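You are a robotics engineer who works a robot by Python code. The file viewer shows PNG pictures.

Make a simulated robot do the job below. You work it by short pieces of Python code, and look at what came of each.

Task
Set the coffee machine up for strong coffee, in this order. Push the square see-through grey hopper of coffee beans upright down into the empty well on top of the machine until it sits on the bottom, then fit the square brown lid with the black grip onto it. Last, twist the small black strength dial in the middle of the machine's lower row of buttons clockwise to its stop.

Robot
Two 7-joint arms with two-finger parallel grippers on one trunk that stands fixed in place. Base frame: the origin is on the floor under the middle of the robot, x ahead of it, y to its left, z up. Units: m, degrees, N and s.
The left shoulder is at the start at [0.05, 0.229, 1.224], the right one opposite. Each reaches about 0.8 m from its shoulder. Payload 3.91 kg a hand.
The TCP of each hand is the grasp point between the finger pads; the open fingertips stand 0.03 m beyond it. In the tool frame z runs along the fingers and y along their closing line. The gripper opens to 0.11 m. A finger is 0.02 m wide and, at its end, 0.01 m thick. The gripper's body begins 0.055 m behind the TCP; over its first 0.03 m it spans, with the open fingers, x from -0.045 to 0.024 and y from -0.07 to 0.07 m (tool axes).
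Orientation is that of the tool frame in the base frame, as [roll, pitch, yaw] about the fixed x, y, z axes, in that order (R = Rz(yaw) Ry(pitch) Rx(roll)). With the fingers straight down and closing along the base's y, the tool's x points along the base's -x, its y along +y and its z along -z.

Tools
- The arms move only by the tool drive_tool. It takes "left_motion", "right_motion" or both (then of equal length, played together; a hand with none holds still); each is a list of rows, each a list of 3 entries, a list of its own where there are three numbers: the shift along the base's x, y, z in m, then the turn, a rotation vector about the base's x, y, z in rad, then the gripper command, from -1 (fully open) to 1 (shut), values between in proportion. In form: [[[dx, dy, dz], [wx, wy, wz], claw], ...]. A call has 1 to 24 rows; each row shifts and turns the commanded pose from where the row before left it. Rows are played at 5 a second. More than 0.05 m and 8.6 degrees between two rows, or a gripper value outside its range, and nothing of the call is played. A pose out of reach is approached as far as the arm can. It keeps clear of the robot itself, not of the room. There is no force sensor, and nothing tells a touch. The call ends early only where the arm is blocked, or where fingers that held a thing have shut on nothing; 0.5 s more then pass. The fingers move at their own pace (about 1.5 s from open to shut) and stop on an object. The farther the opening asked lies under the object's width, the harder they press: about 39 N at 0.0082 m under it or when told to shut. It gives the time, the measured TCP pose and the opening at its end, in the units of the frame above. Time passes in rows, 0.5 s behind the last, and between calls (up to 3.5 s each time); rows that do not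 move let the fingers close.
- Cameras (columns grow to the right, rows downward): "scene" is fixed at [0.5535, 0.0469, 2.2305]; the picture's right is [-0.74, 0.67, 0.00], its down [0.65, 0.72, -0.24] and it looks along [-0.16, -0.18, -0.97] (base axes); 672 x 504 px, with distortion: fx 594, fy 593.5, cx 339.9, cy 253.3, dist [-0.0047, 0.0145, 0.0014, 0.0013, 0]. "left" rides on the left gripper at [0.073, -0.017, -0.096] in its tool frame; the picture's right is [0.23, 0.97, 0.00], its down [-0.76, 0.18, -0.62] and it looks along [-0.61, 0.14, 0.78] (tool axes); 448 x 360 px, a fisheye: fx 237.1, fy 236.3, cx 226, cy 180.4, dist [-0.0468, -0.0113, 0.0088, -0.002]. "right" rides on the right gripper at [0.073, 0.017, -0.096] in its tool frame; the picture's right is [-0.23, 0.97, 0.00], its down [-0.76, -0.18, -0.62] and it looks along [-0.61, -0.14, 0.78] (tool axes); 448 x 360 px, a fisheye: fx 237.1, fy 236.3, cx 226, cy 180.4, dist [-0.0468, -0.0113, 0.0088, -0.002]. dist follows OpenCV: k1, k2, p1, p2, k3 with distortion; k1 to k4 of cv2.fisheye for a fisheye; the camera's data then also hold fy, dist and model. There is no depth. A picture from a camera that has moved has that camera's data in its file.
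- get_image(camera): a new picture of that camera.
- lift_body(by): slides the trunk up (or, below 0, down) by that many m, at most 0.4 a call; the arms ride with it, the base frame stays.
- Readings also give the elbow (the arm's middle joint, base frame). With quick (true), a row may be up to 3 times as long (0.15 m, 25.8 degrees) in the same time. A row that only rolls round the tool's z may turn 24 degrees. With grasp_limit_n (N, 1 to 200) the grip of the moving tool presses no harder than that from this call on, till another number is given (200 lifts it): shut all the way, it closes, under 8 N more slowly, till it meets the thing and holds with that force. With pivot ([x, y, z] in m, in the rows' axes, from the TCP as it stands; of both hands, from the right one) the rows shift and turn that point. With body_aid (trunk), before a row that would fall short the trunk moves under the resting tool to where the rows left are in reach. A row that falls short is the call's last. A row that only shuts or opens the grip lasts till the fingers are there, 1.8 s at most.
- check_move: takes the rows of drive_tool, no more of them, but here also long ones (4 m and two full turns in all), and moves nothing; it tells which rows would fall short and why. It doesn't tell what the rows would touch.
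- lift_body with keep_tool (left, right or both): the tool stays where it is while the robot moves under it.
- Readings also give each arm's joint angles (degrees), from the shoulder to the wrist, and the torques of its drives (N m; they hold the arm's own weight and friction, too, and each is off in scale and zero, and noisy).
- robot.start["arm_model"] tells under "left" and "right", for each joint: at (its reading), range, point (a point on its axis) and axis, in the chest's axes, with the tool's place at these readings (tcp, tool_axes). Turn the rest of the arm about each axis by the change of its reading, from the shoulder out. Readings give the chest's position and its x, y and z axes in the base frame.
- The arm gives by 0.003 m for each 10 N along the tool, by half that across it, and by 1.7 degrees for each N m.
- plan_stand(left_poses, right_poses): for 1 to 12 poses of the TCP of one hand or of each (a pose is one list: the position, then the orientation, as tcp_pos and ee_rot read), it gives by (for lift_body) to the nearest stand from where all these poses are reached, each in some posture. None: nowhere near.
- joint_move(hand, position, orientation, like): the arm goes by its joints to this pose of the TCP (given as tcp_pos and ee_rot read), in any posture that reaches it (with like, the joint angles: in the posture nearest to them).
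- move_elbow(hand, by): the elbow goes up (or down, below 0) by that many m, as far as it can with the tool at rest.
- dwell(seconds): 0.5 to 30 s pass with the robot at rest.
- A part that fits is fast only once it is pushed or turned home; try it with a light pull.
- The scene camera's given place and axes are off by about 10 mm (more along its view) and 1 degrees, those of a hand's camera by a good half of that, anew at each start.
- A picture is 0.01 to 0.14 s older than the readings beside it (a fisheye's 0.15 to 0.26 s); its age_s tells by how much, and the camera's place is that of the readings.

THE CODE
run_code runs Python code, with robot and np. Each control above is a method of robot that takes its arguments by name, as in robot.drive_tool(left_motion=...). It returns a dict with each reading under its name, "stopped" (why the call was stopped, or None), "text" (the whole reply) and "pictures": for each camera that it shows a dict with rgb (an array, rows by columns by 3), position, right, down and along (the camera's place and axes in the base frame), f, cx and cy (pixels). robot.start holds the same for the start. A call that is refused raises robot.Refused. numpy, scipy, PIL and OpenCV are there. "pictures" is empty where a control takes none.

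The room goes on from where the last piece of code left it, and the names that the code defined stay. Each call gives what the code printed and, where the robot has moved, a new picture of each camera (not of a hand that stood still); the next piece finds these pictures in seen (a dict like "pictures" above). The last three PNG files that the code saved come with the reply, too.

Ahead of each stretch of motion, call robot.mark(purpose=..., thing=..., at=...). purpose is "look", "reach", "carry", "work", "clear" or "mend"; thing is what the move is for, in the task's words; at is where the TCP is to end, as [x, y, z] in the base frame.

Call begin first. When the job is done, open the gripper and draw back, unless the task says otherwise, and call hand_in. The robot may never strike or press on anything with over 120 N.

Request:
begin()

```text
The code runs in /workdir/runs/start0.
clock: 0.0
left_tcp_pos: [0.3512, 0.0172, 1.4354]
left_ee_rot: [180.0, 0.0, 180.0]
left_grip_width: 0.1104
left_joint angles: [147.2, 6.9, -97.6, 61.3, -37.5, 115.2, -117.2]
left_joint torques: [10.96, 3.22, 3.42, -3.69, 0.08, 0.08, 0.04]
left_elbow: [0.2203, 0.244, 1.4818]
right_tcp_pos: [0.3081, -0.2778, 1.4349]
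right_ee_rot: [-180.0, 0.0, 179.9]
right_grip_width: 0.1099
right_joint angles: [-1.9, 144.2, 39.0, 84.0, -31.7, 115.2, -150.4]
right_joint torques: [4.95, 4.69, 3.31, -3.68, 0.05, 0.0, 0.01]
right_elbow: [0.0748, -0.399, 1.4826]
trunk travel left (down, up): [-0.444, 0.059]
chest position: [-0.0009, 0.0016, 1.2257]
chest axes: [[1.0, -0.0002, 0.0], [0.0002, 1.0, 0.0], [0.0, 0.0, 1.0]]
at 0 s; pictures: scene, right, left
```

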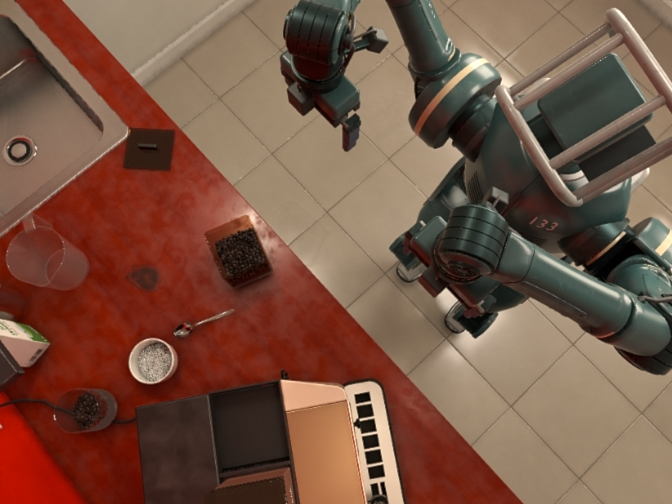

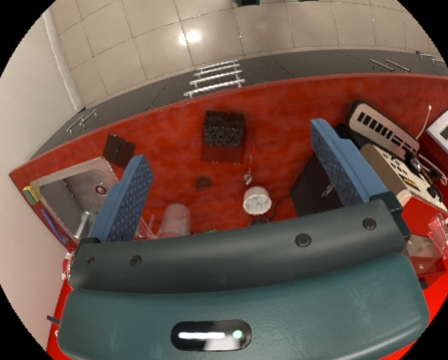

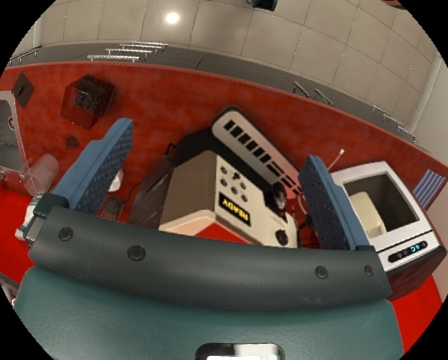

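```python
import cv2, json
from PIL import Image
s=robot.start
print(s.keys())
for k,v in s['pictures'].items():
    print(k,{a:(b if a!='rgb' else b.shape) for a,b in v.items()})
print(json.dumps(s['arm_model'],default=str))
def save(rgb,name,scale=2,box=None):
    im=Image.fromarray(np.asarray(rgb).astype(np.uint8))
    if box: im=im.crop(box)
    im=im.resize((int(im.width*scale),int(im.height*scale)),Image.BICUBIC)
    im.save(name)
save(s['pictures']['scene']['rgb'],'a.png',2)
save(s['pictures']['left']['rgb'],'b.png',3)
save(s['pictures']['right']['rgb'],'c.png',3)
```

```text
dict_keys(['stopped', 'text', 'clock', 'left_tcp_pos', 'left_ee_rot', 'left_grip_width', 'left_joint angles', 'left_joint torques', 'left_elbow', 'right_tcp_pos', 'right_ee_rot', 'right_grip_width', 'right_joint angles', 'right_joint torques', 'right_elbow', 'trunk travel left (down, up)', 'chest position', 'chest axes', 'pictures', 'arm_model'])
scene {'position': array([0.5535, 0.0469, 2.2305]), 'right': array([-0.7445,  0.6676,  0.    ]), 'down': array([ 0.6485,  0.7232, -0.2377]), 'along': array([-0.1587, -0.177 , -0.9713]), 'f': 594.0, 'cx': 339.9, 'cy': 253.3, 'fy': 593.5, 'dist': array([-0.0047,  0.0145,  0.0014,  0.0013,  0.    ]), 'model': 'radial', 'age_s': 0.038, 'rgb': (504, 672, 3)}
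right {'position': array([ 0.2366, -0.2633,  1.5304]), 'right': array([ 2.268e-01,  9.740e-01, -8.000e-04]), 'down': array([ 0.7616, -0.1769,  0.6234]), 'along': array([ 0.607 , -0.1421, -0.782 ]), 'f': 237.1, 'cx': 226.0, 'cy': 180.4, 'fy': 236.3, 'dist': array([-0.0468, -0.0113,  0.0088, -0.002 ]), 'model': 'fisheye', 'age_s': 0.209, 'rgb': (360, 448, 3)}
left {'position': array([ 2.7960e-01, -1.5000e-03,  1.5303e+00]), 'right': array([-2.285e-01,  9.735e-01, -2.000e-04]), 'down': array([0.7612, 0.1788, 0.6234]), 'along': array([ 0.6069,  0.1423, -0.7818]), 'f': 237.1, 'cx': 226.0, 'cy': 180.4, 'fy': 236.3, 'dist': array([-0.0468, -0.0113,  0.0088, -0.002 ]), 'model': 'fisheye', 'age_s': 0.187, 'rgb': (360, 448, 3)}
{"left": {"at": [147.16, 6.9, -97.6, 61.27, -37.52, 115.16, -117.16], "range": [[-66.0, 170.0], [-23.0, 147.0], [-147.0, 147.0], [2.0, 144.0], [-164.0, 164.0], [-115.0, 115.0], [-172.0, 172.0]], "point": [[0.05, 0.1646, 0.0], [0.05, 0.229, 0.0], [0.1001, 0.2402, 0.0776], [0.2204, 0.2465, 0.2591], [0.2678, 0.1808, 0.3144], [0.352, 0.0166, 0.4013], [0.352, 0.0165, 0.3463]], "axis": [[0.0, -1.0, 0.0], [-0.8402, 0.0, 0.5422], [-0.5383, -0.1201, -0.8341], [0.8242, 0.1313, -0.5508], [-0.4128, 0.8052, -0.4258], [0.8898, 0.4564, 0.0003], [-0.0006, 0.0005, 1.0]], "slides": [false, false, false, false, false, false, false], "tcp": [0.3521, 0.0165, 0.2113], "tool_axes": [[-1.0, 0.0001, -0.0006], [0.0001, 1.0, -0.0005], [0.0006, -0.0005, -1.0]]}, "right": {"at": [-1.93, 144.19, 39.03, 83.96, -31.7, 115.16, -150.42], "range": [[-66.0, 170.0], [-23.0, 147.0], [-147.0, 147.0], [2.0, 144.0], [-164.0, 164.0], [-115.0, 115.0], [-172.0, 172.0]], "point": [[0.05, -0.1646, 0.0], [0.05, -0.229, 0.0], [0.0525, -0.2834, 0.0754], [0.0742, -0.4002, 0.2581], [0.1487, -0.3701, 0.3143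], [0.3093, -0.279, 0.4012], [0.3093, -0.279, 0.3462]], "axis": [[0.0, -1.0, 0.0], [-0.9994, 0.0, 0.0336], [0.0273, -0.5852, 0.8105], [-0.6141, 0.6299, 0.4755], [0.7873, 0.4462, 0.4256], [-0.4931, 0.87, 0.0], [0.0004, 0.0002, -1.0]], "slides": [false, false, false, false, false, false, false], "tcp": [0.3094, -0.279, 0.2112], "tool_axes": [[-1.0, 0.0007, -0.0004], [0.0007, 1.0, 0.0002], [0.0004, 0.0002, -1.0]]}}
at 0 s; pictures: a.png, b.png, c.png
```

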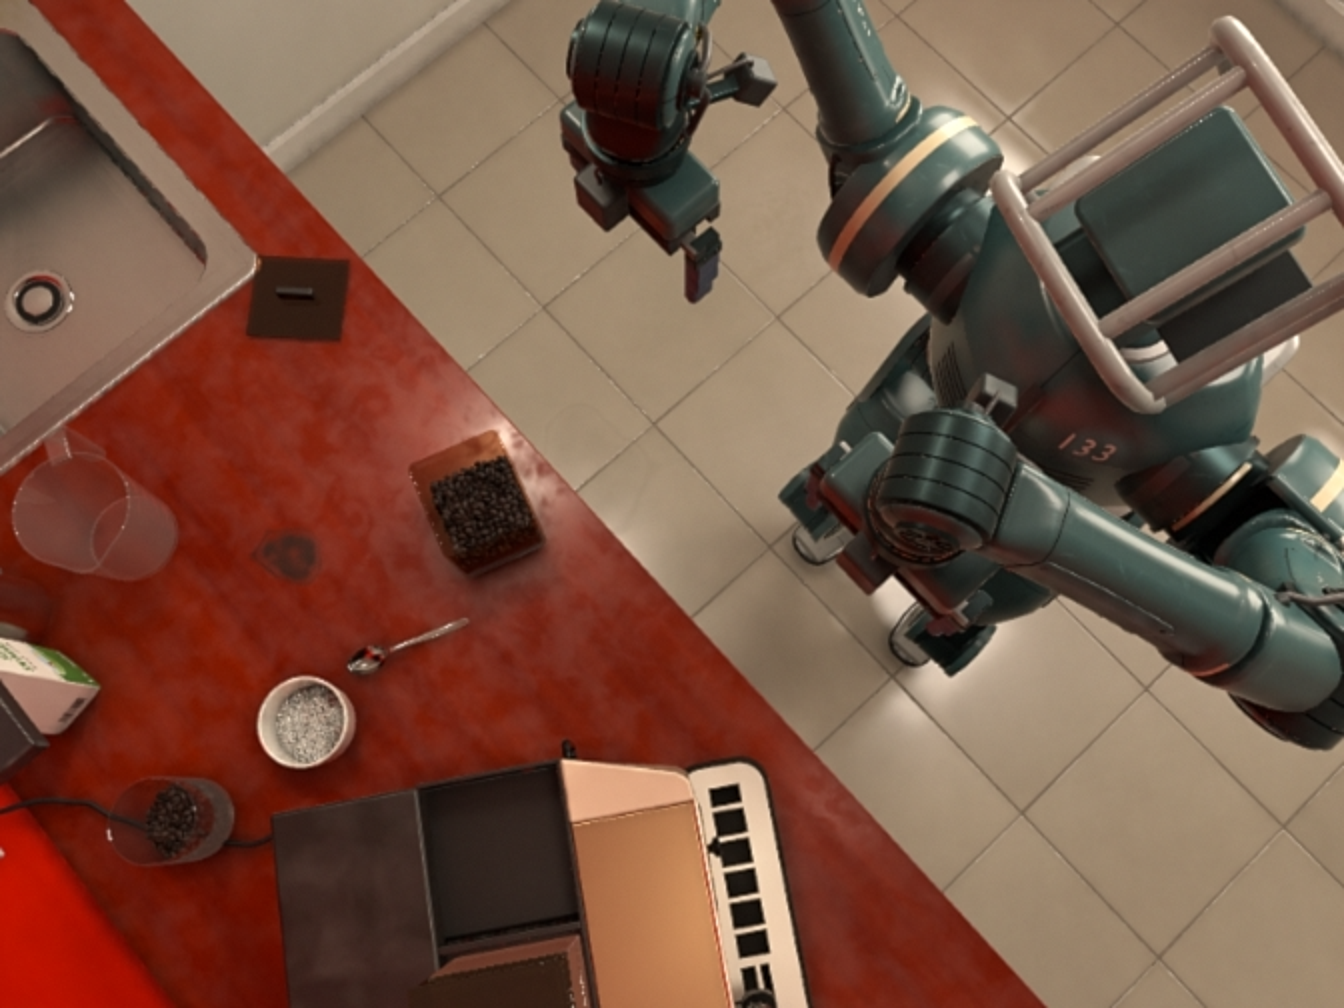

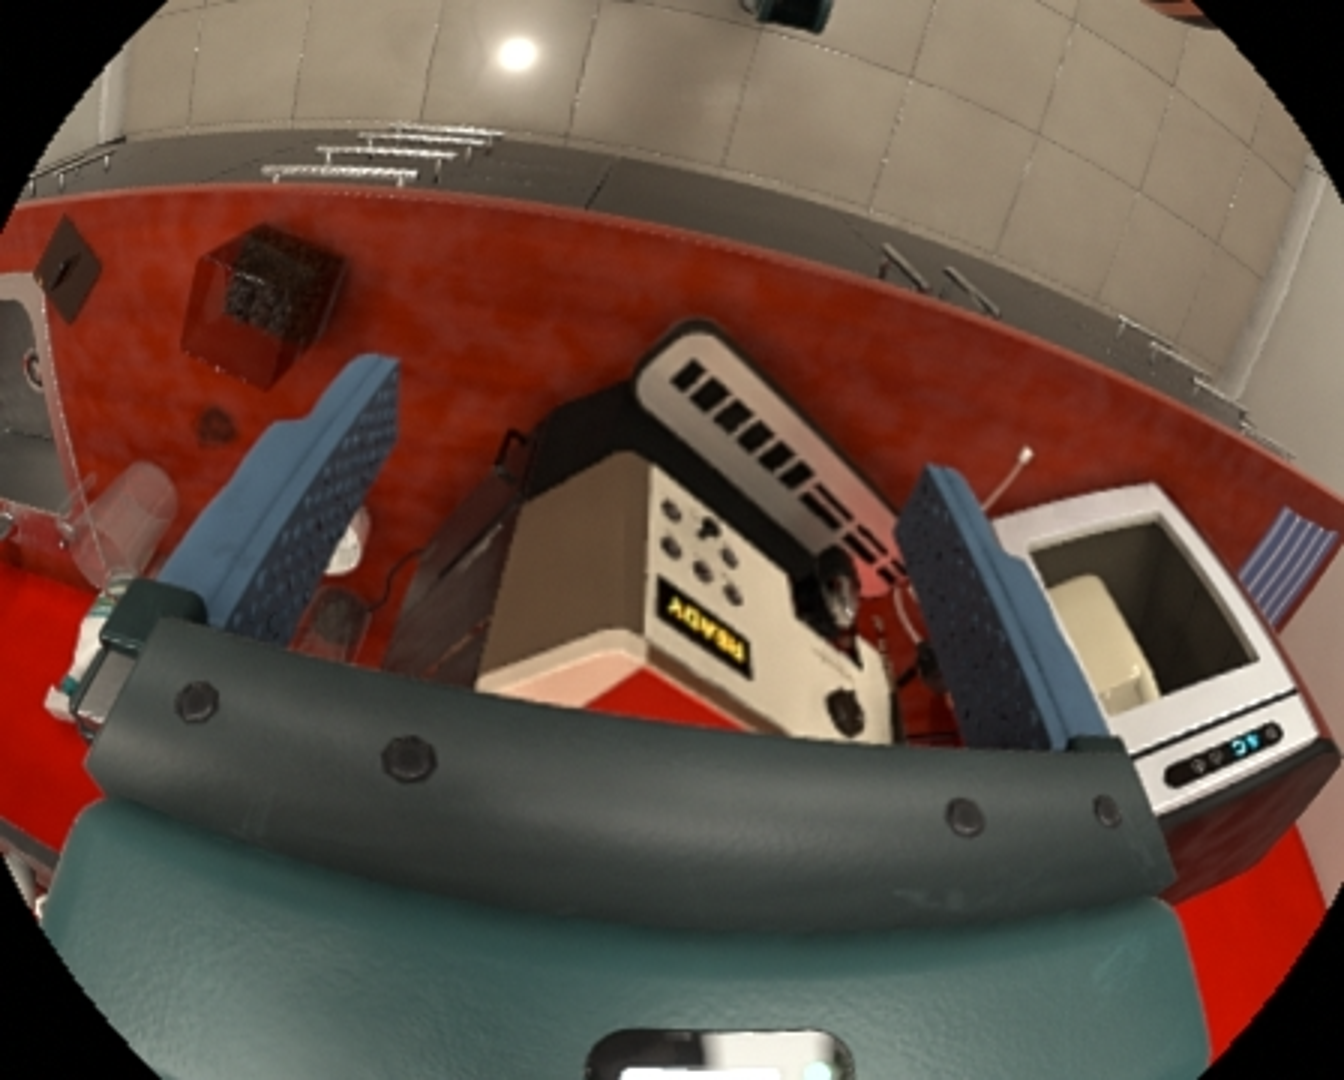

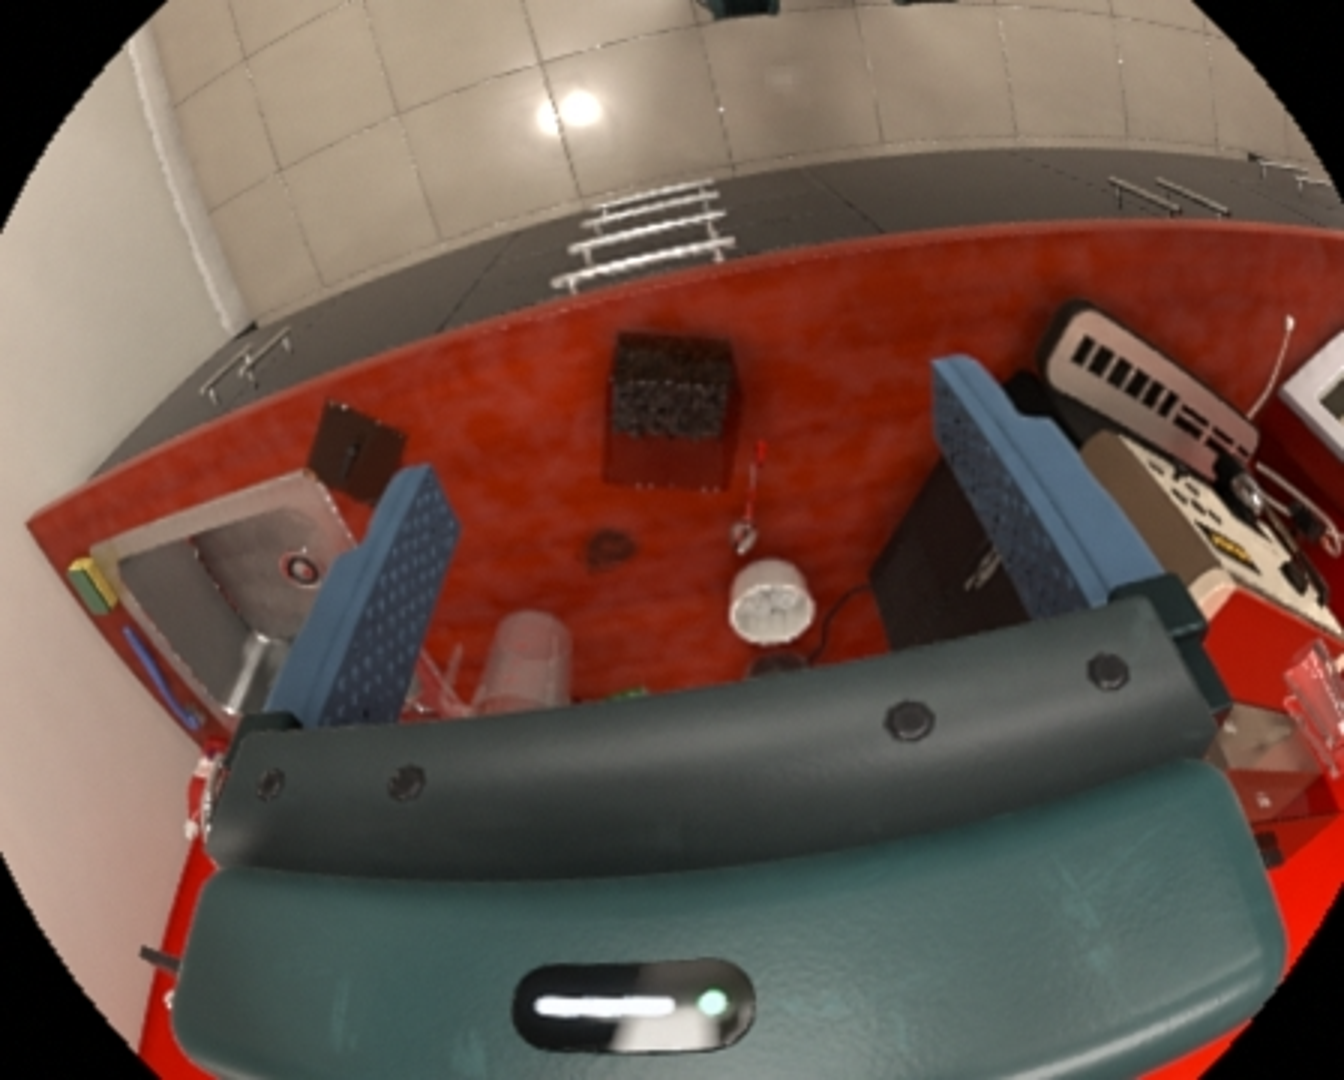

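```python
from scipy.spatial.transform import Rotation as Rot
from scipy.optimize import least_squares
P0=s['pictures']
def Kof(p): return np.array([[p['f'],0,p['cx']],[0,p.get('fy',p['f']),p['cy']],[0,0,1.]])
def Rof(p):
    M=np.array([p['right'],p['down'],p['along']],float).T
    U,_,Vt=np.linalg.svd(M); return U@Vt
def ray(p,u,v):
    pt=np.array([[[u,v]]],float)
    if p['model']=='fisheye': n=cv2.fisheye.undistortPoints(pt,Kof(p),np.array(p['dist'],float))[0,0]
    else: n=cv2.undistortPoints(pt,Kof(p),np.array(p['dist'],float))[0,0]
    d=Rof(p)@np.array([n[0],n[1],1.]); return np.array(p['position'],float),d/np.linalg.norm(d)
def proj(p,X):
    X=np.atleast_2d(np.array(X,float)); c=(X-p['position'])@Rof(p)
    if p['model']=='fisheye':
        r=np.hypot(c[:,0],c[:,1]); th=np.arctan2(r,c[:,2]); k=p['dist']
        td=th*(1+k[0]*th**2+k[1]*th**4+k[2]*th**6+k[3]*th**8)
        return np.stack([p['f']*td*c[:,0]/np.maximum(r,1e-9)+p['cx'],p['fy']*td*c[:,1]/np.maximum(r,1e-9)+p['cy']],1)
    return cv2.projectPoints(c,np.zeros(3),np.zeros(3),Kof(p),np.array(p['dist'],float))[0][:,0]
def onz(p,u,v,z):
    o,d=ray(p,u,v); return o+d*(z-o[2])/d[2]
def tri(*obs):
    A=np.zeros((3,3));b=np.zeros(3);rs=[ray(*o) for o in obs]
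    for o,d in rs:
        M=np.eye(3)-np.outer(d,d);A+=M;b+=M@o
    X=np.linalg.solve(A,b)
    return X,[round(float(np.linalg.norm(np.cross(X-o,d))),4) for o,d in rs]
def zoom(p,box,name,scale=6,gamma=1.0,grid=10,lines=None,pts=None):
    rgb=np.asarray(p['rgb']).astype(np.float32)/255
    rgb=(np.clip(rgb,0,1)**gamma*255).astype(np.uint8)
    x0,y0,x1,y1=box
    im=cv2.resize(rgb[y0:y1,x0:x1],None,fx=scale,fy=scale,interpolation=cv2.INTER_CUBIC)
    im=np.ascontiguousarray(im)
    f=lambda u,v:(int(round(((u-x0+0.5)*scale-0.5))),int(round((v-y0+0.5)*scale-0.5)))
    if grid:
        for u in range((x0//grid+1)*grid,x1,grid):
            a=f(u,0)[0]; cv2.line(im,(a,0),(a,8),(255,255,0),1); cv2.putText(im,str(u),(a-12,20),0,0.38,(255,255,0),1)
            for v in range((y0//grid+1)*grid,y1,grid):
                cv2.circle(im,f(u,v),1,(0,255,255),-1)
        for v in range((y0//grid+1)*grid,y1,grid):
            a=f(0,v)[1]; cv2.line(im,(0,a),(8,a),(255,255,0),1); cv2.putText(im,str(v),(10,a+4),0,0.38,(255,255,0),1)
    if lines is not None:
        for L in lines:
            L=np.array(L,float)
            for a,b in zip(L[:-1],L[1:]):
                q=proj(p,np.linspace(a,b,12))
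                for c,d in zip(q[:-1],q[1:]): cv2.line(im,f(*c),f(*d),(0,255,0),1,cv2.LINE_AA)
    if pts is not None:
        for q in proj(p,pts): cv2.circle(im,f(*q),4,(0,255,0),1)
    Image.fromarray(im).save(name)
np.set_printoptions(precision=4,suppress=True)
zoom(P0['scene'],(190,200,290,300),'a.png',10,0.6)
zoom(P0['scene'],(190,360,420,504),'b.png',6,0.5)
zoom(P0['scene'],(110,115,190,185),'c.png',12,0.5)
```

```text
at 0 s; pictures: a.png, b.png, c.png
```

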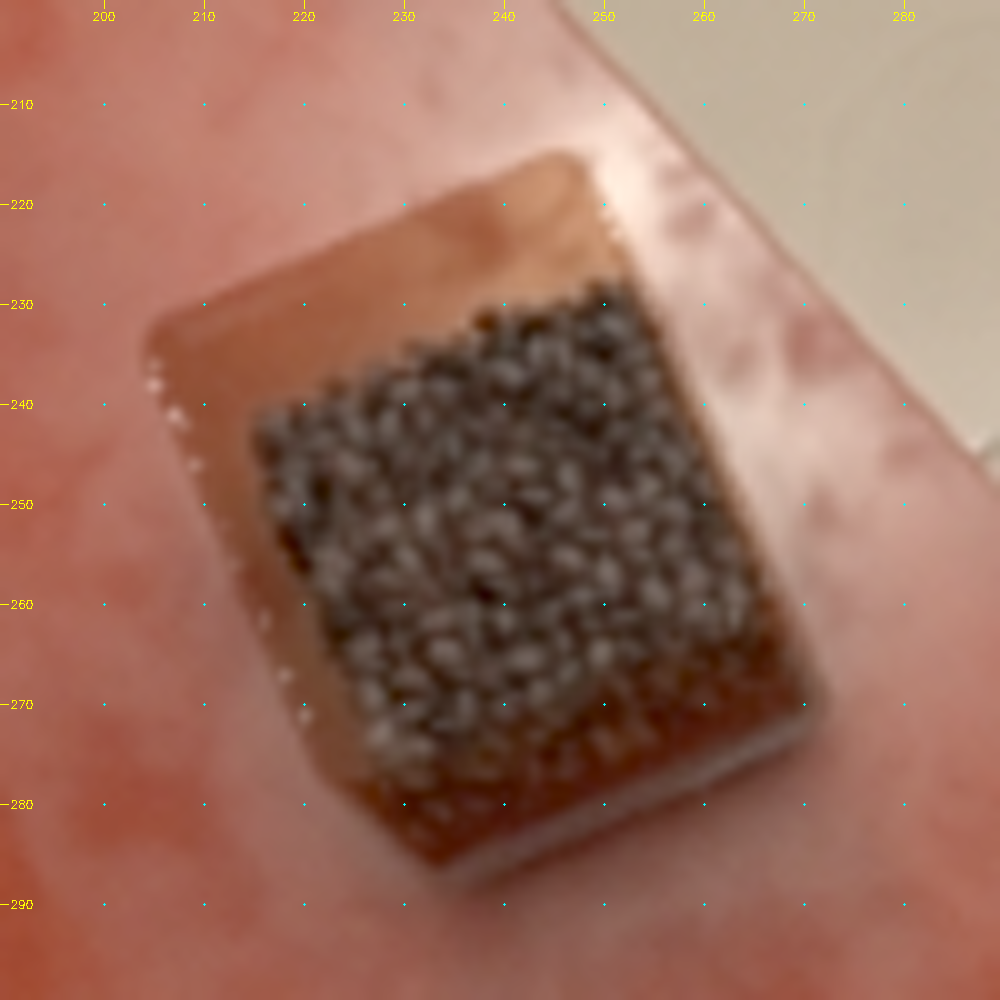

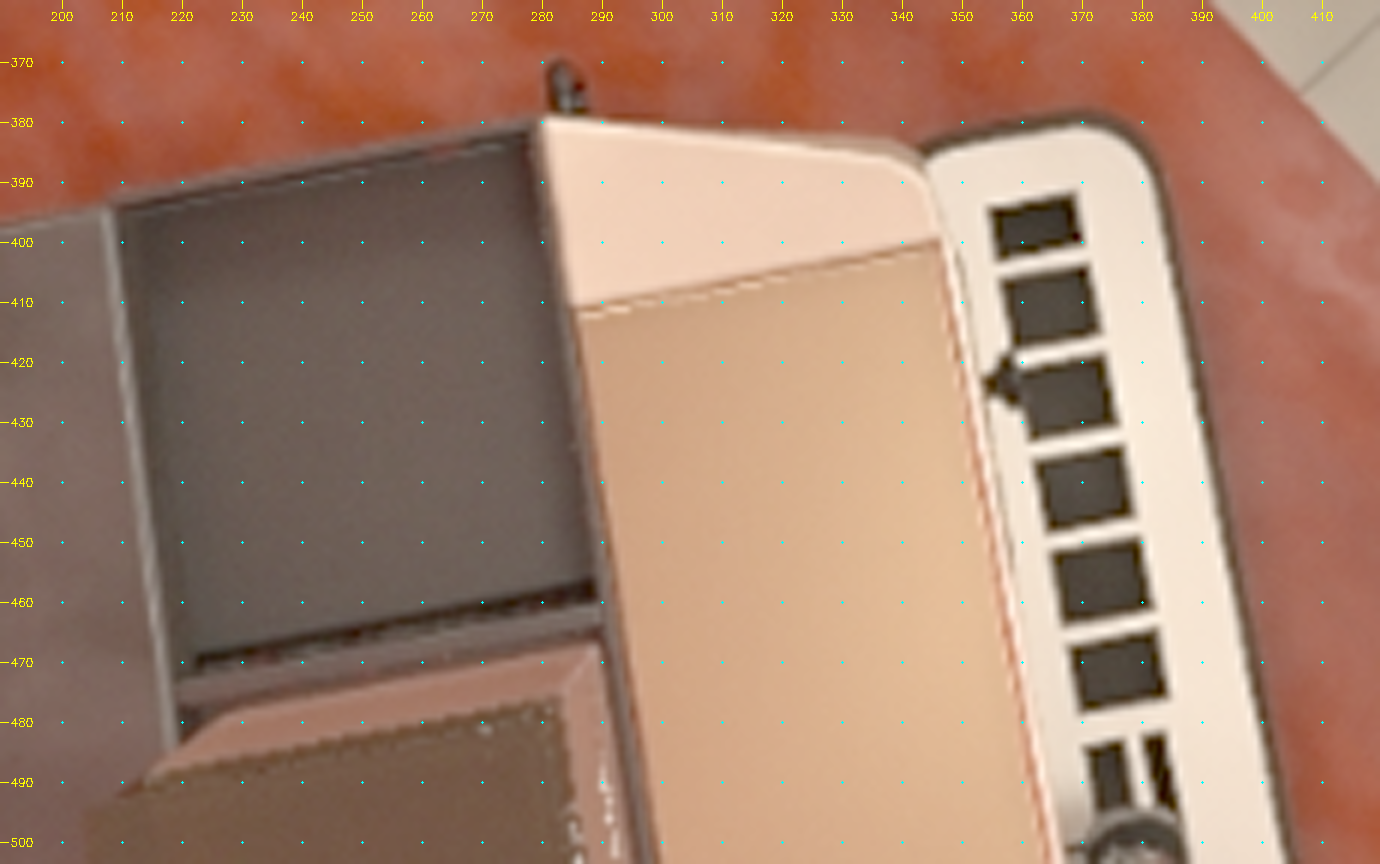

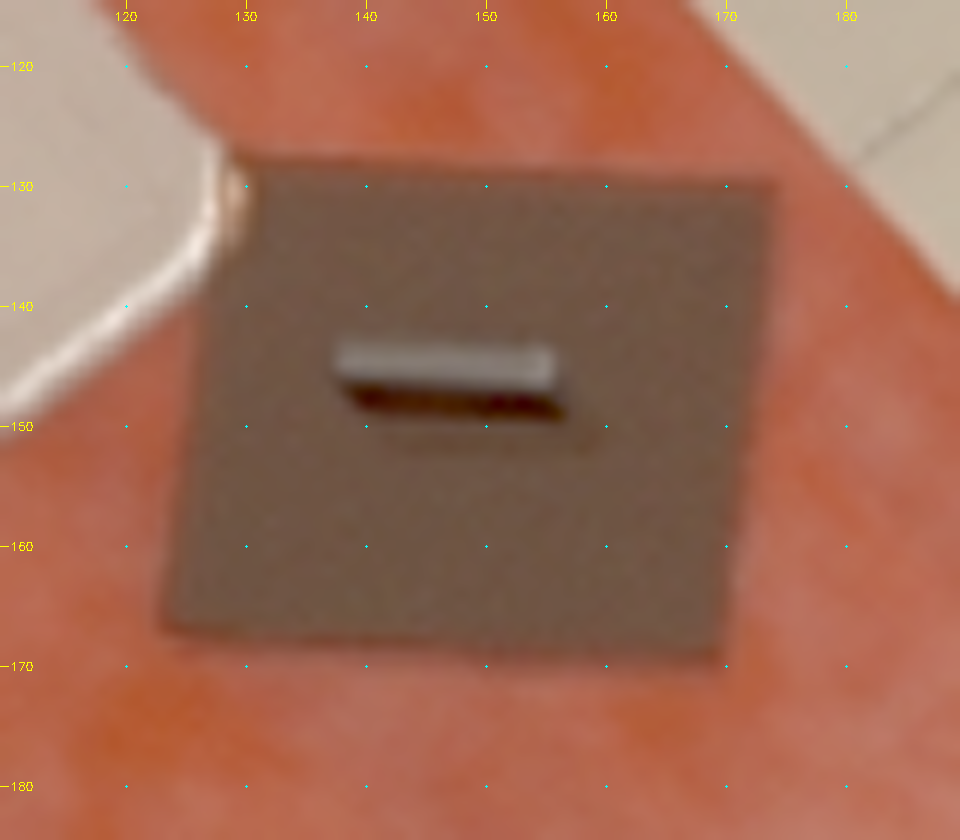

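```python
zoom(P0['right'],(185,95,275,190),'a.png',11,0.55)
zoom(P0['left'],(0,60,130,150),'b.png',10,0.55)
zoom(P0['left'],(140,95,320,260),'c.png',7,0.7)
```

```text
at 0 s; pictures: a.png, b.png, c.png
```

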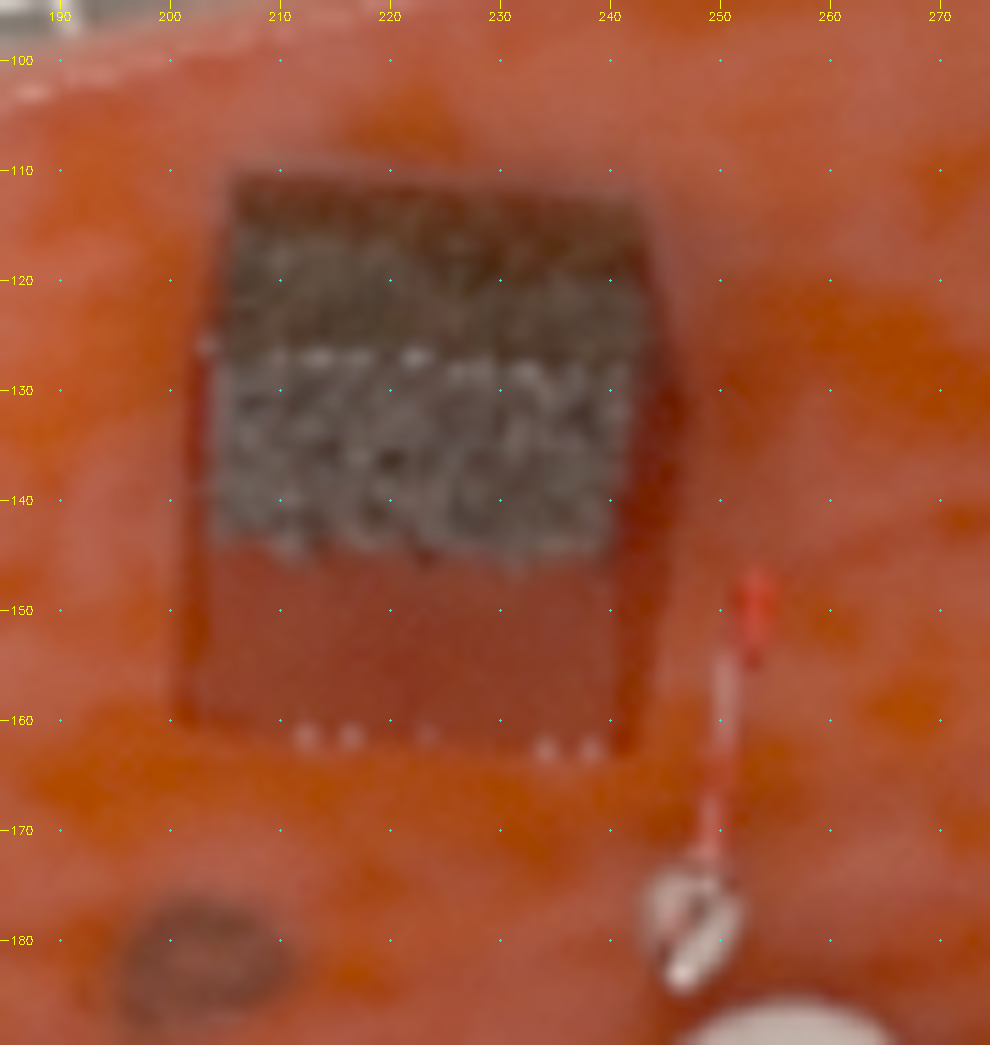

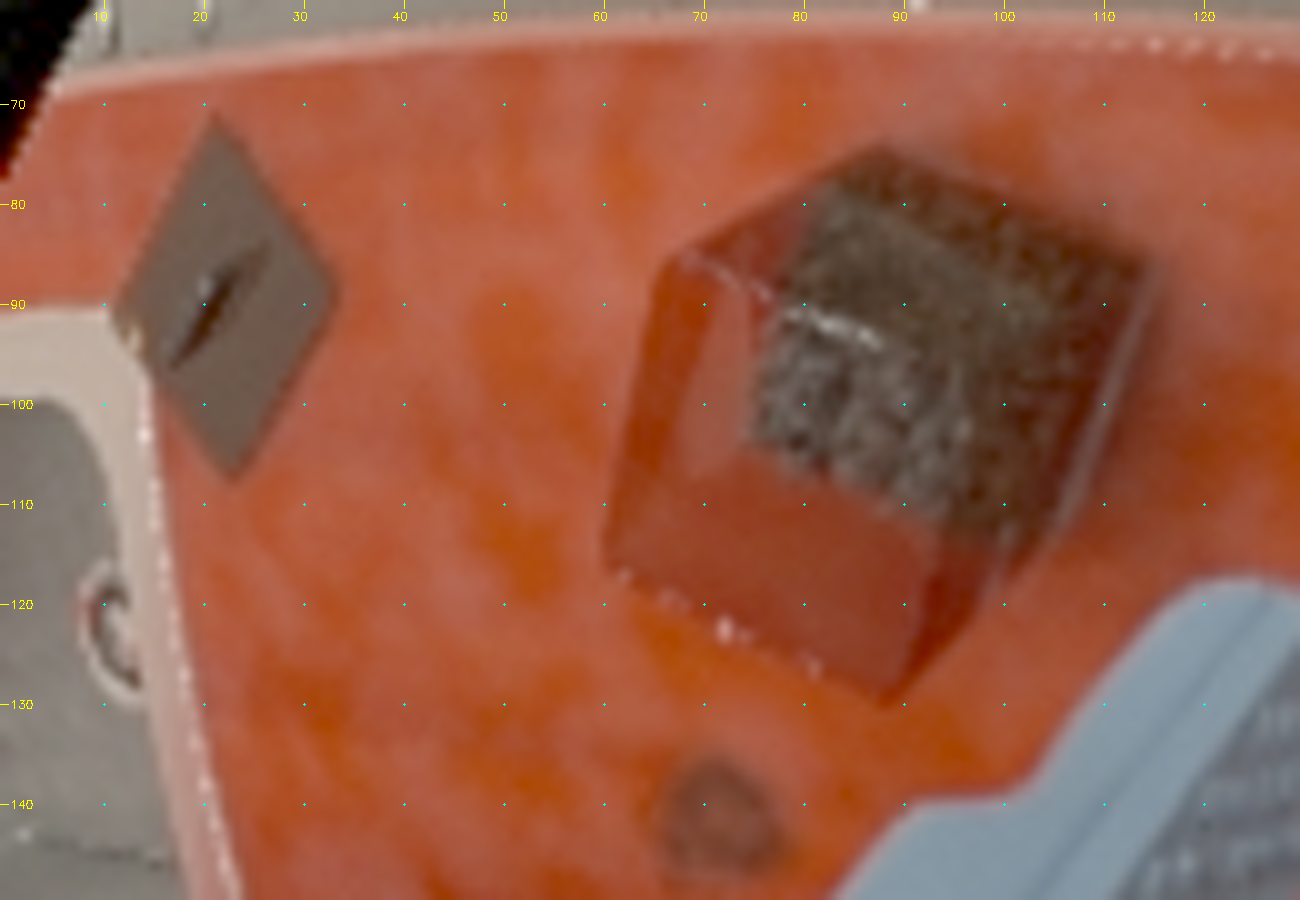

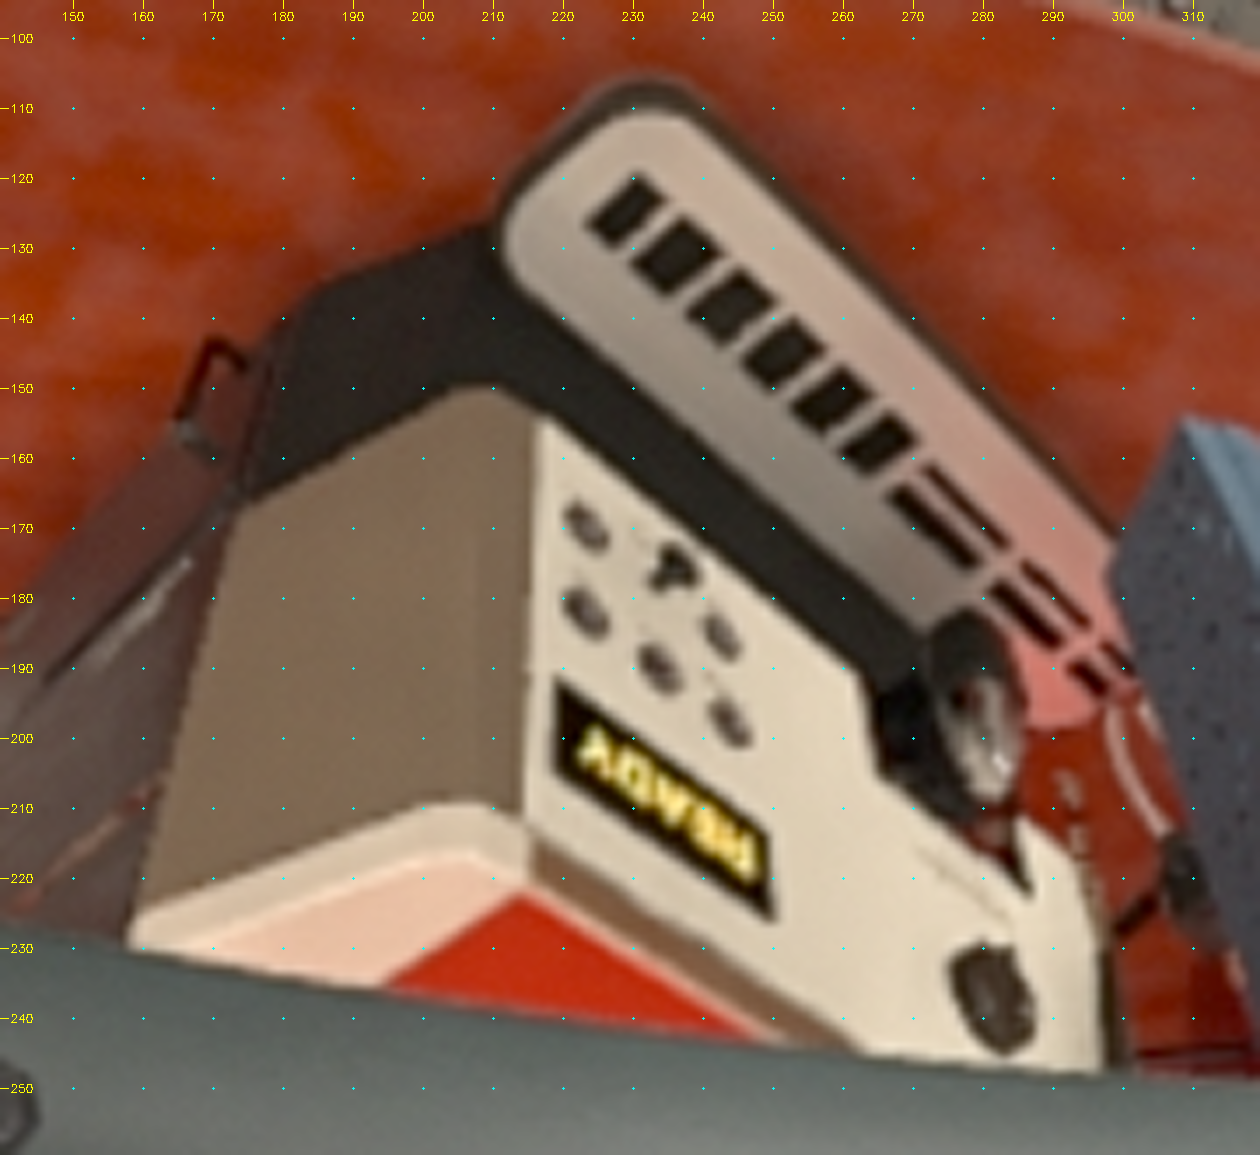

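```python
zoom(P0['right'],(85,120,155,200),'a.png',12,0.55)
zoom(P0['right'],(330,85,448,290),'b.png',6,0.7)
zoom(P0['scene'],(110,250,250,400),'c.png',7,0.7)
```

```text
at 0 s; pictures: a.png, b.png, c.png
```

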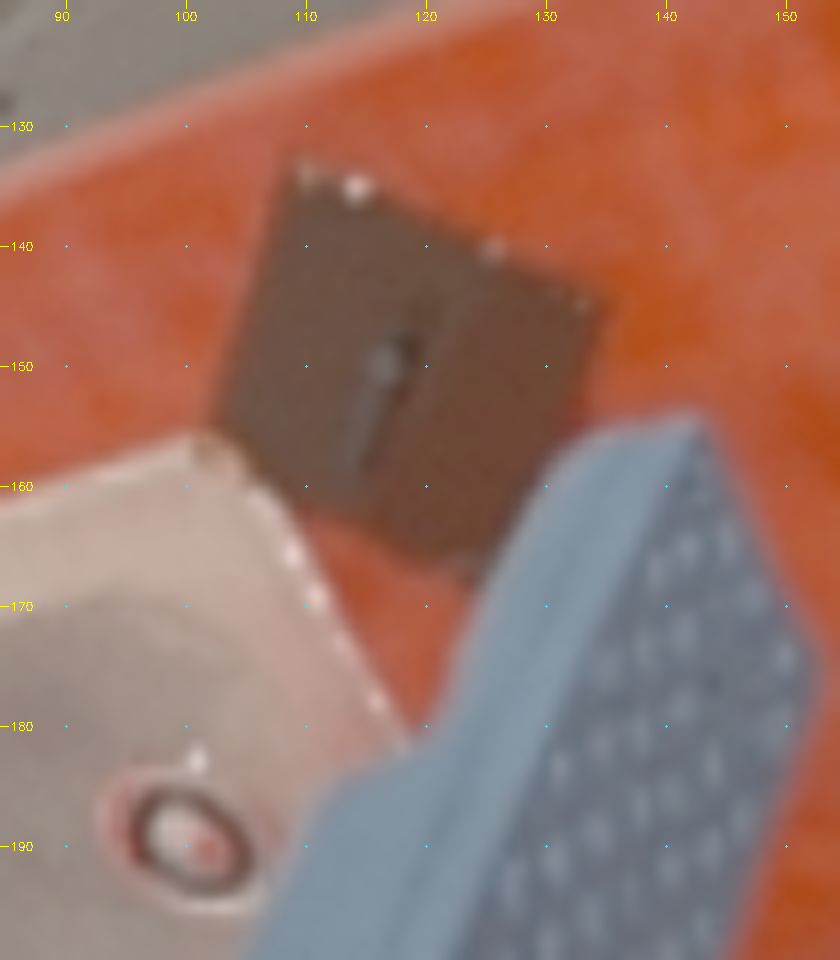

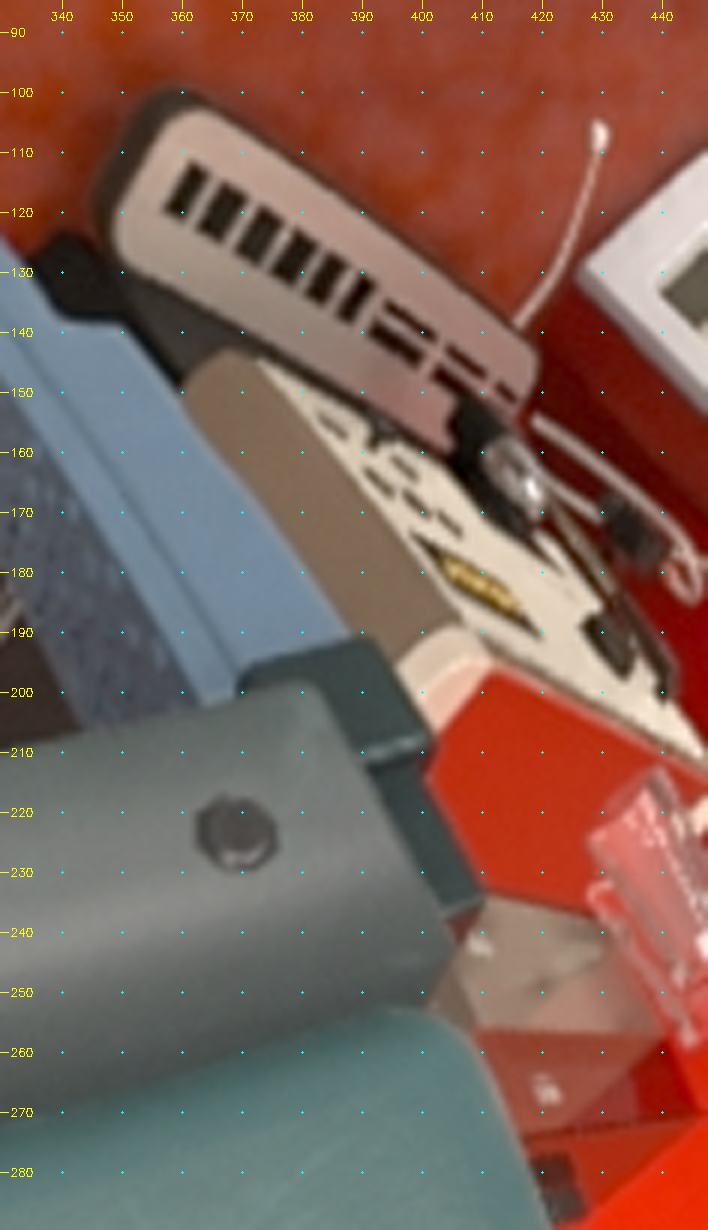

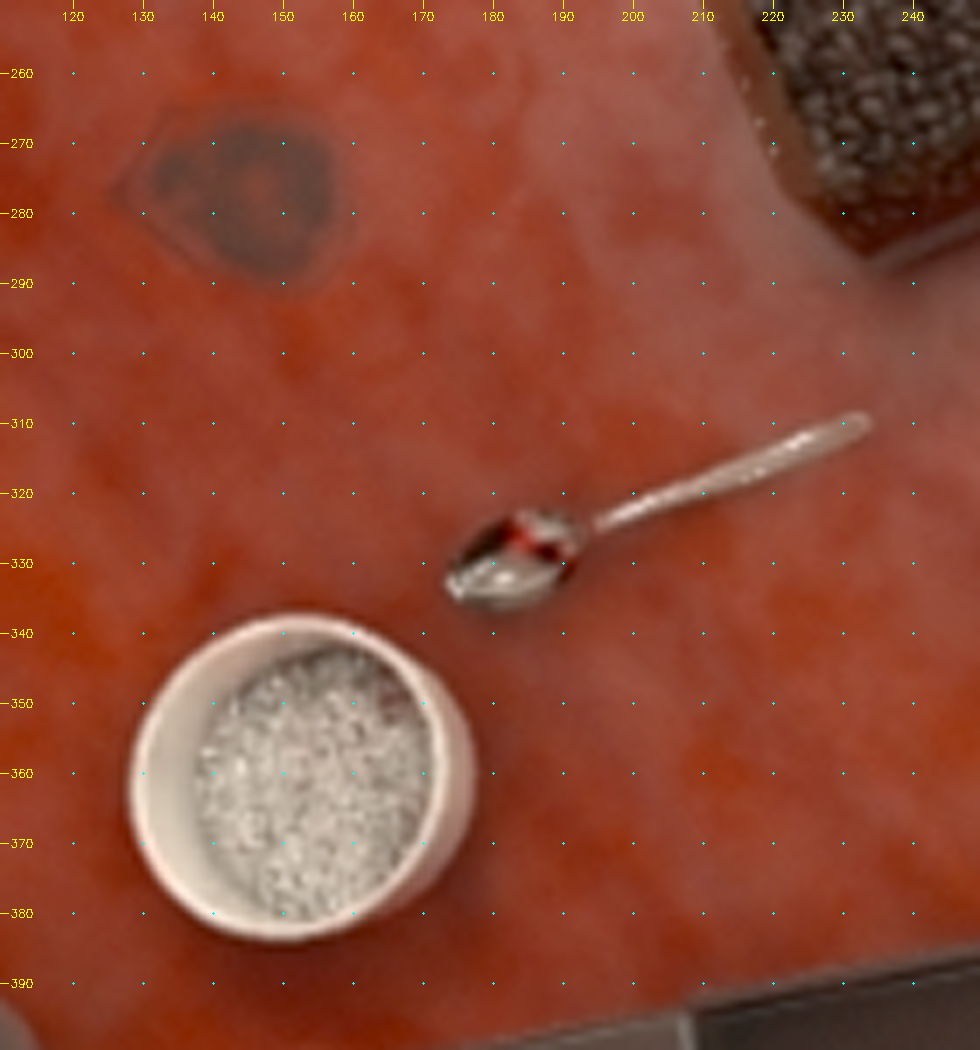

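```python
obs={
'hA':{'scene':(203.5,232.5),'right':(200,160.5),'left':(60,116)},
'hB':{'scene':(246.8,214),'right':(202,125.5),'left':(66,85)},
'hC':{'right':(246.5,129),'left':(95.5,96.5)},
'hD':{'scene':(221.5,277),'right':(243,163.5),'left':(88.5,130.5)},
'hB0':{'right':(205.5,110),'left':(87,74)},
'hC0':{'scene':(273,272),'right':(243.5,113),'left':(116,86)},
'L1':{'scene':(127.5,127),'right':(101,157.5),'left':(10.7,91)},
'L2':{'scene':(174.5,129.5),'right':(108.5,132.5),'left':(21,71)},
'L3':{'scene':(169.5,170),'right':(135.3,144.5),'left':(33.8,89)},
'L4':{'scene':(122.7,167.5),'left':(23,108)},
's1a':{'scene':(354.3,394.2),'left':(223,126),'right':(357,119)},
's1b':{'scene':(368.7,391.7),'left':(230,119),'right':(361,111.3)},
's6c':{'scene':(384.3,475.8),'left':(271,157),'right':(393,132.5)},
's6d':{'scene':(369.8,478.3),'left':(265,163),'right':(389,138.5)},
'tp':{'scene':(346.5,399.5),'left':(214,222),'right':(412.3,196)},
'dial':{'scene':(357,423),'left':(235.5,176),'right':(392.5,157)},
'stain':{'scene':(146,277),'right':(203,182),'left':(71.5,142)},
'drain':{'scene':(19,150),'right':(100.5,189.5),'left':(12,122.5)},
}
def adj(p,d):
    q=dict(p);R=Rof(p);R2=R@Rot.from_rotvec(d[3:]).as_matrix()
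    q['position']=np.array(p['position'])+R@d[:3];q['right'],q['down'],q['along']=R2.T
    return q
PIC={k:(k,P0[k]) for k in P0}
sig={'scene':np.array([.007,.007,.012,.012,.012,.012]),'left':np.array([.004,.004,.006,.007,.007,.007]),'right':np.array([.004,.004,.006,.007,.007,.007])}
cams=['scene','left','right']
def BA(obs,verbose=True):
    names=list(obs)
    X0=np.array([tri(*[(PIC[c][1],*uv) for c,uv in obs[n].items()])[0] for n in names])
    def res(x):
        D={c:x[6*i:6*i+6] for i,c in enumerate(cams)};X=x[18:].reshape(-1,3)
        Q={k:adj(p,D[c]) for k,(c,p) in PIC.items()}
        r=[D[c]/sig[c] for c in cams]
        for n,Xn in zip(names,X):
            for k,uv in obs[n].items(): r.append((proj(Q[k],Xn)[0]-uv)/0.6)
        return np.concatenate(r)
    o=least_squares(res,np.r_[np.zeros(18),X0.ravel()],loss='soft_l1',f_scale=2,x_scale=0.01)
    x=o.x;D={c:x[6*i:6*i+6] for i,c in enumerate(cams)};X=dict(zip(names,x[18:].reshape(-1,3)))
    Q={k:adj(p,D[c]) for k,(c,p) in PIC.items()}
    sd=np.sqrt(np.diag(np.linalg.inv(o.jac.T@o.jac)))
    if verbose:
        for i,c in enumerate(cams): print(c,D[c],sd[6*i:6*i+6])
        for i,n in enumerate(names): print(n,X[n],sd[18+3*i:21+3*i],{k:np.round(proj(Q[k],X[n])[0]-uv,1).tolist() for k,uv in obs[n].items()})
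    return D,X,Q
D,X,Q=BA(obs)
```

```text
scene [-0.0064  0.0031  0.0091  0.0006 -0.0048  0.0057] [0.0054 0.0056 0.0107 0.0054 0.0053 0.0055]
left [ 0.002  -0.0016  0.0015 -0.0007 -0.0006  0.0001] [0.0033 0.0032 0.0045 0.0054 0.005  0.0045]
right [-0.0011  0.0013 -0.0058 -0.0027  0.0047 -0.0006] [0.0035 0.0032 0.0046 0.0052 0.0053 0.0046]
hA [ 0.5492 -0.4028  1.0305] [0.0064 0.0059 0.0098] {'scene': [-0.2, 0.0], 'right': [0.3, -0.2], 'left': [-0.3, -0.1]}
hB [ 0.4558 -0.372   1.0309] [0.0055 0.0055 0.0098] {'scene': [0.3, 0.2], 'right': [-0.3, 0.7], 'left': [0.1, -0.4]}
hC [ 0.4806 -0.2705  1.0416] [0.0058 0.0046 0.0098] {'right': [-0.0, -0.4], 'left': [-0.1, 0.4]}
hD [ 0.5808 -0.3001  1.0358] [0.0067 0.0051 0.0097] {'scene': [0.8, 0.7], 'right': [-1.1, 0.4], 'left': [-0.4, 0.0]}
hB0 [ 0.4591 -0.3723  0.9179] [0.0062 0.0061 0.0127] {'right': [0.0, 0.0], 'left': [0.0, -0.0]}
hC0 [ 0.4911 -0.2691  0.9177] [0.006  0.005  0.0118] {'scene': [-0.6, -0.2], 'right': [0.7, -0.4], 'left': [-0.1, -0.1]}
L1 [ 0.5178 -0.7696  0.9216] [0.0071 0.0117 0.0129] {'scene': [0.1, 0.1], 'right': [-0.3, -0.1], 'left': [0.1, 0.2]}
L2 [ 0.439  -0.6872  0.9249] [0.0062 0.0105 0.0128] {'scene': [-0.1, -0.1], 'right': [0.2, -0.2], 'left': [-0.2, 0.1]}
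L3 [ 0.5109 -0.6177  0.9192] [0.0067 0.0093 0.0126] {'scene': [-0.1, -0.3], 'right': [0.5, 0.3], 'left': [0.2, -0.3]}
L4 [ 0.5887 -0.6954  0.9208] [0.0076 0.0107 0.0131] {'scene': [0.0, -0.1], 'left': [0.1, 0.1]}
s1a [0.5358 0.0516 0.9768] [0.0063 0.0049 0.0108] {'scene': [0.5, 0.1], 'left': [-0.3, 0.1], 'right': [-0.3, 0.2]}
s1b [0.5115 0.066  0.9772] [0.0061 0.005  0.0108] {'scene': [-0.4, -0.2], 'left': [0.5, 0.0], 'right': [0.1, -0.1]}
s6c [0.5984 0.2056 0.9753] [0.0072 0.0066 0.0112] {'scene': [-0.2, -0.1], 'left': [0.3, 0.3], 'right': [-0.1, -0.4]}
s6d [0.622  0.1915 0.9749] [0.0075 0.0065 0.0112] {'scene': [0.6, 0.2], 'left': [-1.1, -0.0], 'right': [-0.1, 0.2]}
tp [0.5562 0.0463 1.2817] [0.0057 0.0042 0.006 ] {'scene': [-0.3, -0.2], 'left': [0.3, -0.1], 'right': [0.1, 0.1]}
dial [0.5694 0.0889 1.1329] [0.0063 0.0049 0.0082] {'scene': [-0.4, -0.0], 'left': [0.1, -0.2], 'right': [0.5, -0.1]}
stain [ 0.7092 -0.4516  0.9161] [0.0087 0.0072 0.0121] {'scene': [0.1, 0.0], 'right': [-0.2, 0.4], 'left': [0.2, -0.2]}
drain [ 0.7694 -1.0264  0.742 ] [0.0112 0.017  0.0174] {'scene': [-0.0, -0.1], 'right': [0.1, -0.2], 'left': [0.1, 0.2]}
at 0 s; pictures: none, as the robot has not moved
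```

```python
for z in (1.24,1.26,1.28):
    W=np.array([onz(Q['scene'],*uv,z) for uv in [(208.5,394),(279,381),(290,459),(219,472)]])
    print(z,W,np.linalg.norm(W-np.roll(W,-1,0),axis=1),W.mean(0),[np.degrees(np.arctan2(*(W[i]-W[(i+1)%4])[1::-1])) for i in range(4)])
zoom(P0['scene'],(195,370,305,504),'a.png',9,0.4)
zoom(P0['scene'],(120,370,420,504),'b.png',5,0.5,grid=20)
zoom(P0['right'],(385,185,448,300),'c.png',10,0.7)
```

```text
1.24 [[ 0.7149 -0.1084  1.24  ]
 [ 0.6173 -0.0477  1.24  ]
 [ 0.6826  0.0544  1.24  ]
 [ 0.7776 -0.0054  1.24  ]] [0.115  0.1212 0.1123 0.1206] [ 0.6981 -0.0268  1.24  ] [np.float64(-31.881078252599345), np.float64(-122.58480669873725), np.float64(147.7906376332309), np.float64(58.69389911537697)]
1.26 [[ 0.7117 -0.1053  1.26  ]
 [ 0.6161 -0.0458  1.26  ]
 [ 0.6801  0.0542  1.26  ]
 [ 0.7731 -0.0044  1.26  ]] [0.1126 0.1187 0.11   0.1181] [ 0.6953 -0.0253  1.26  ] [np.float64(-31.881078252599362), np.float64(-122.58480669873725), np.float64(147.7906376332309), np.float64(58.69389911537701)]
1.28 [[ 0.7086 -0.1022  1.28  ]
 [ 0.6149 -0.044   1.28  ]
 [ 0.6775  0.054   1.28  ]
 [ 0.7687 -0.0034  1.28  ]] [0.1103 0.1163 0.1077 0.1157] [ 0.6924 -0.0239  1.28  ] [np.float64(-31.881078252599345), np.float64(-122.58480669873725), np.float64(147.7906376332309), np.float64(58.693899115377)]
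at 0 s; pictures: a.png, b.png, c.png
```

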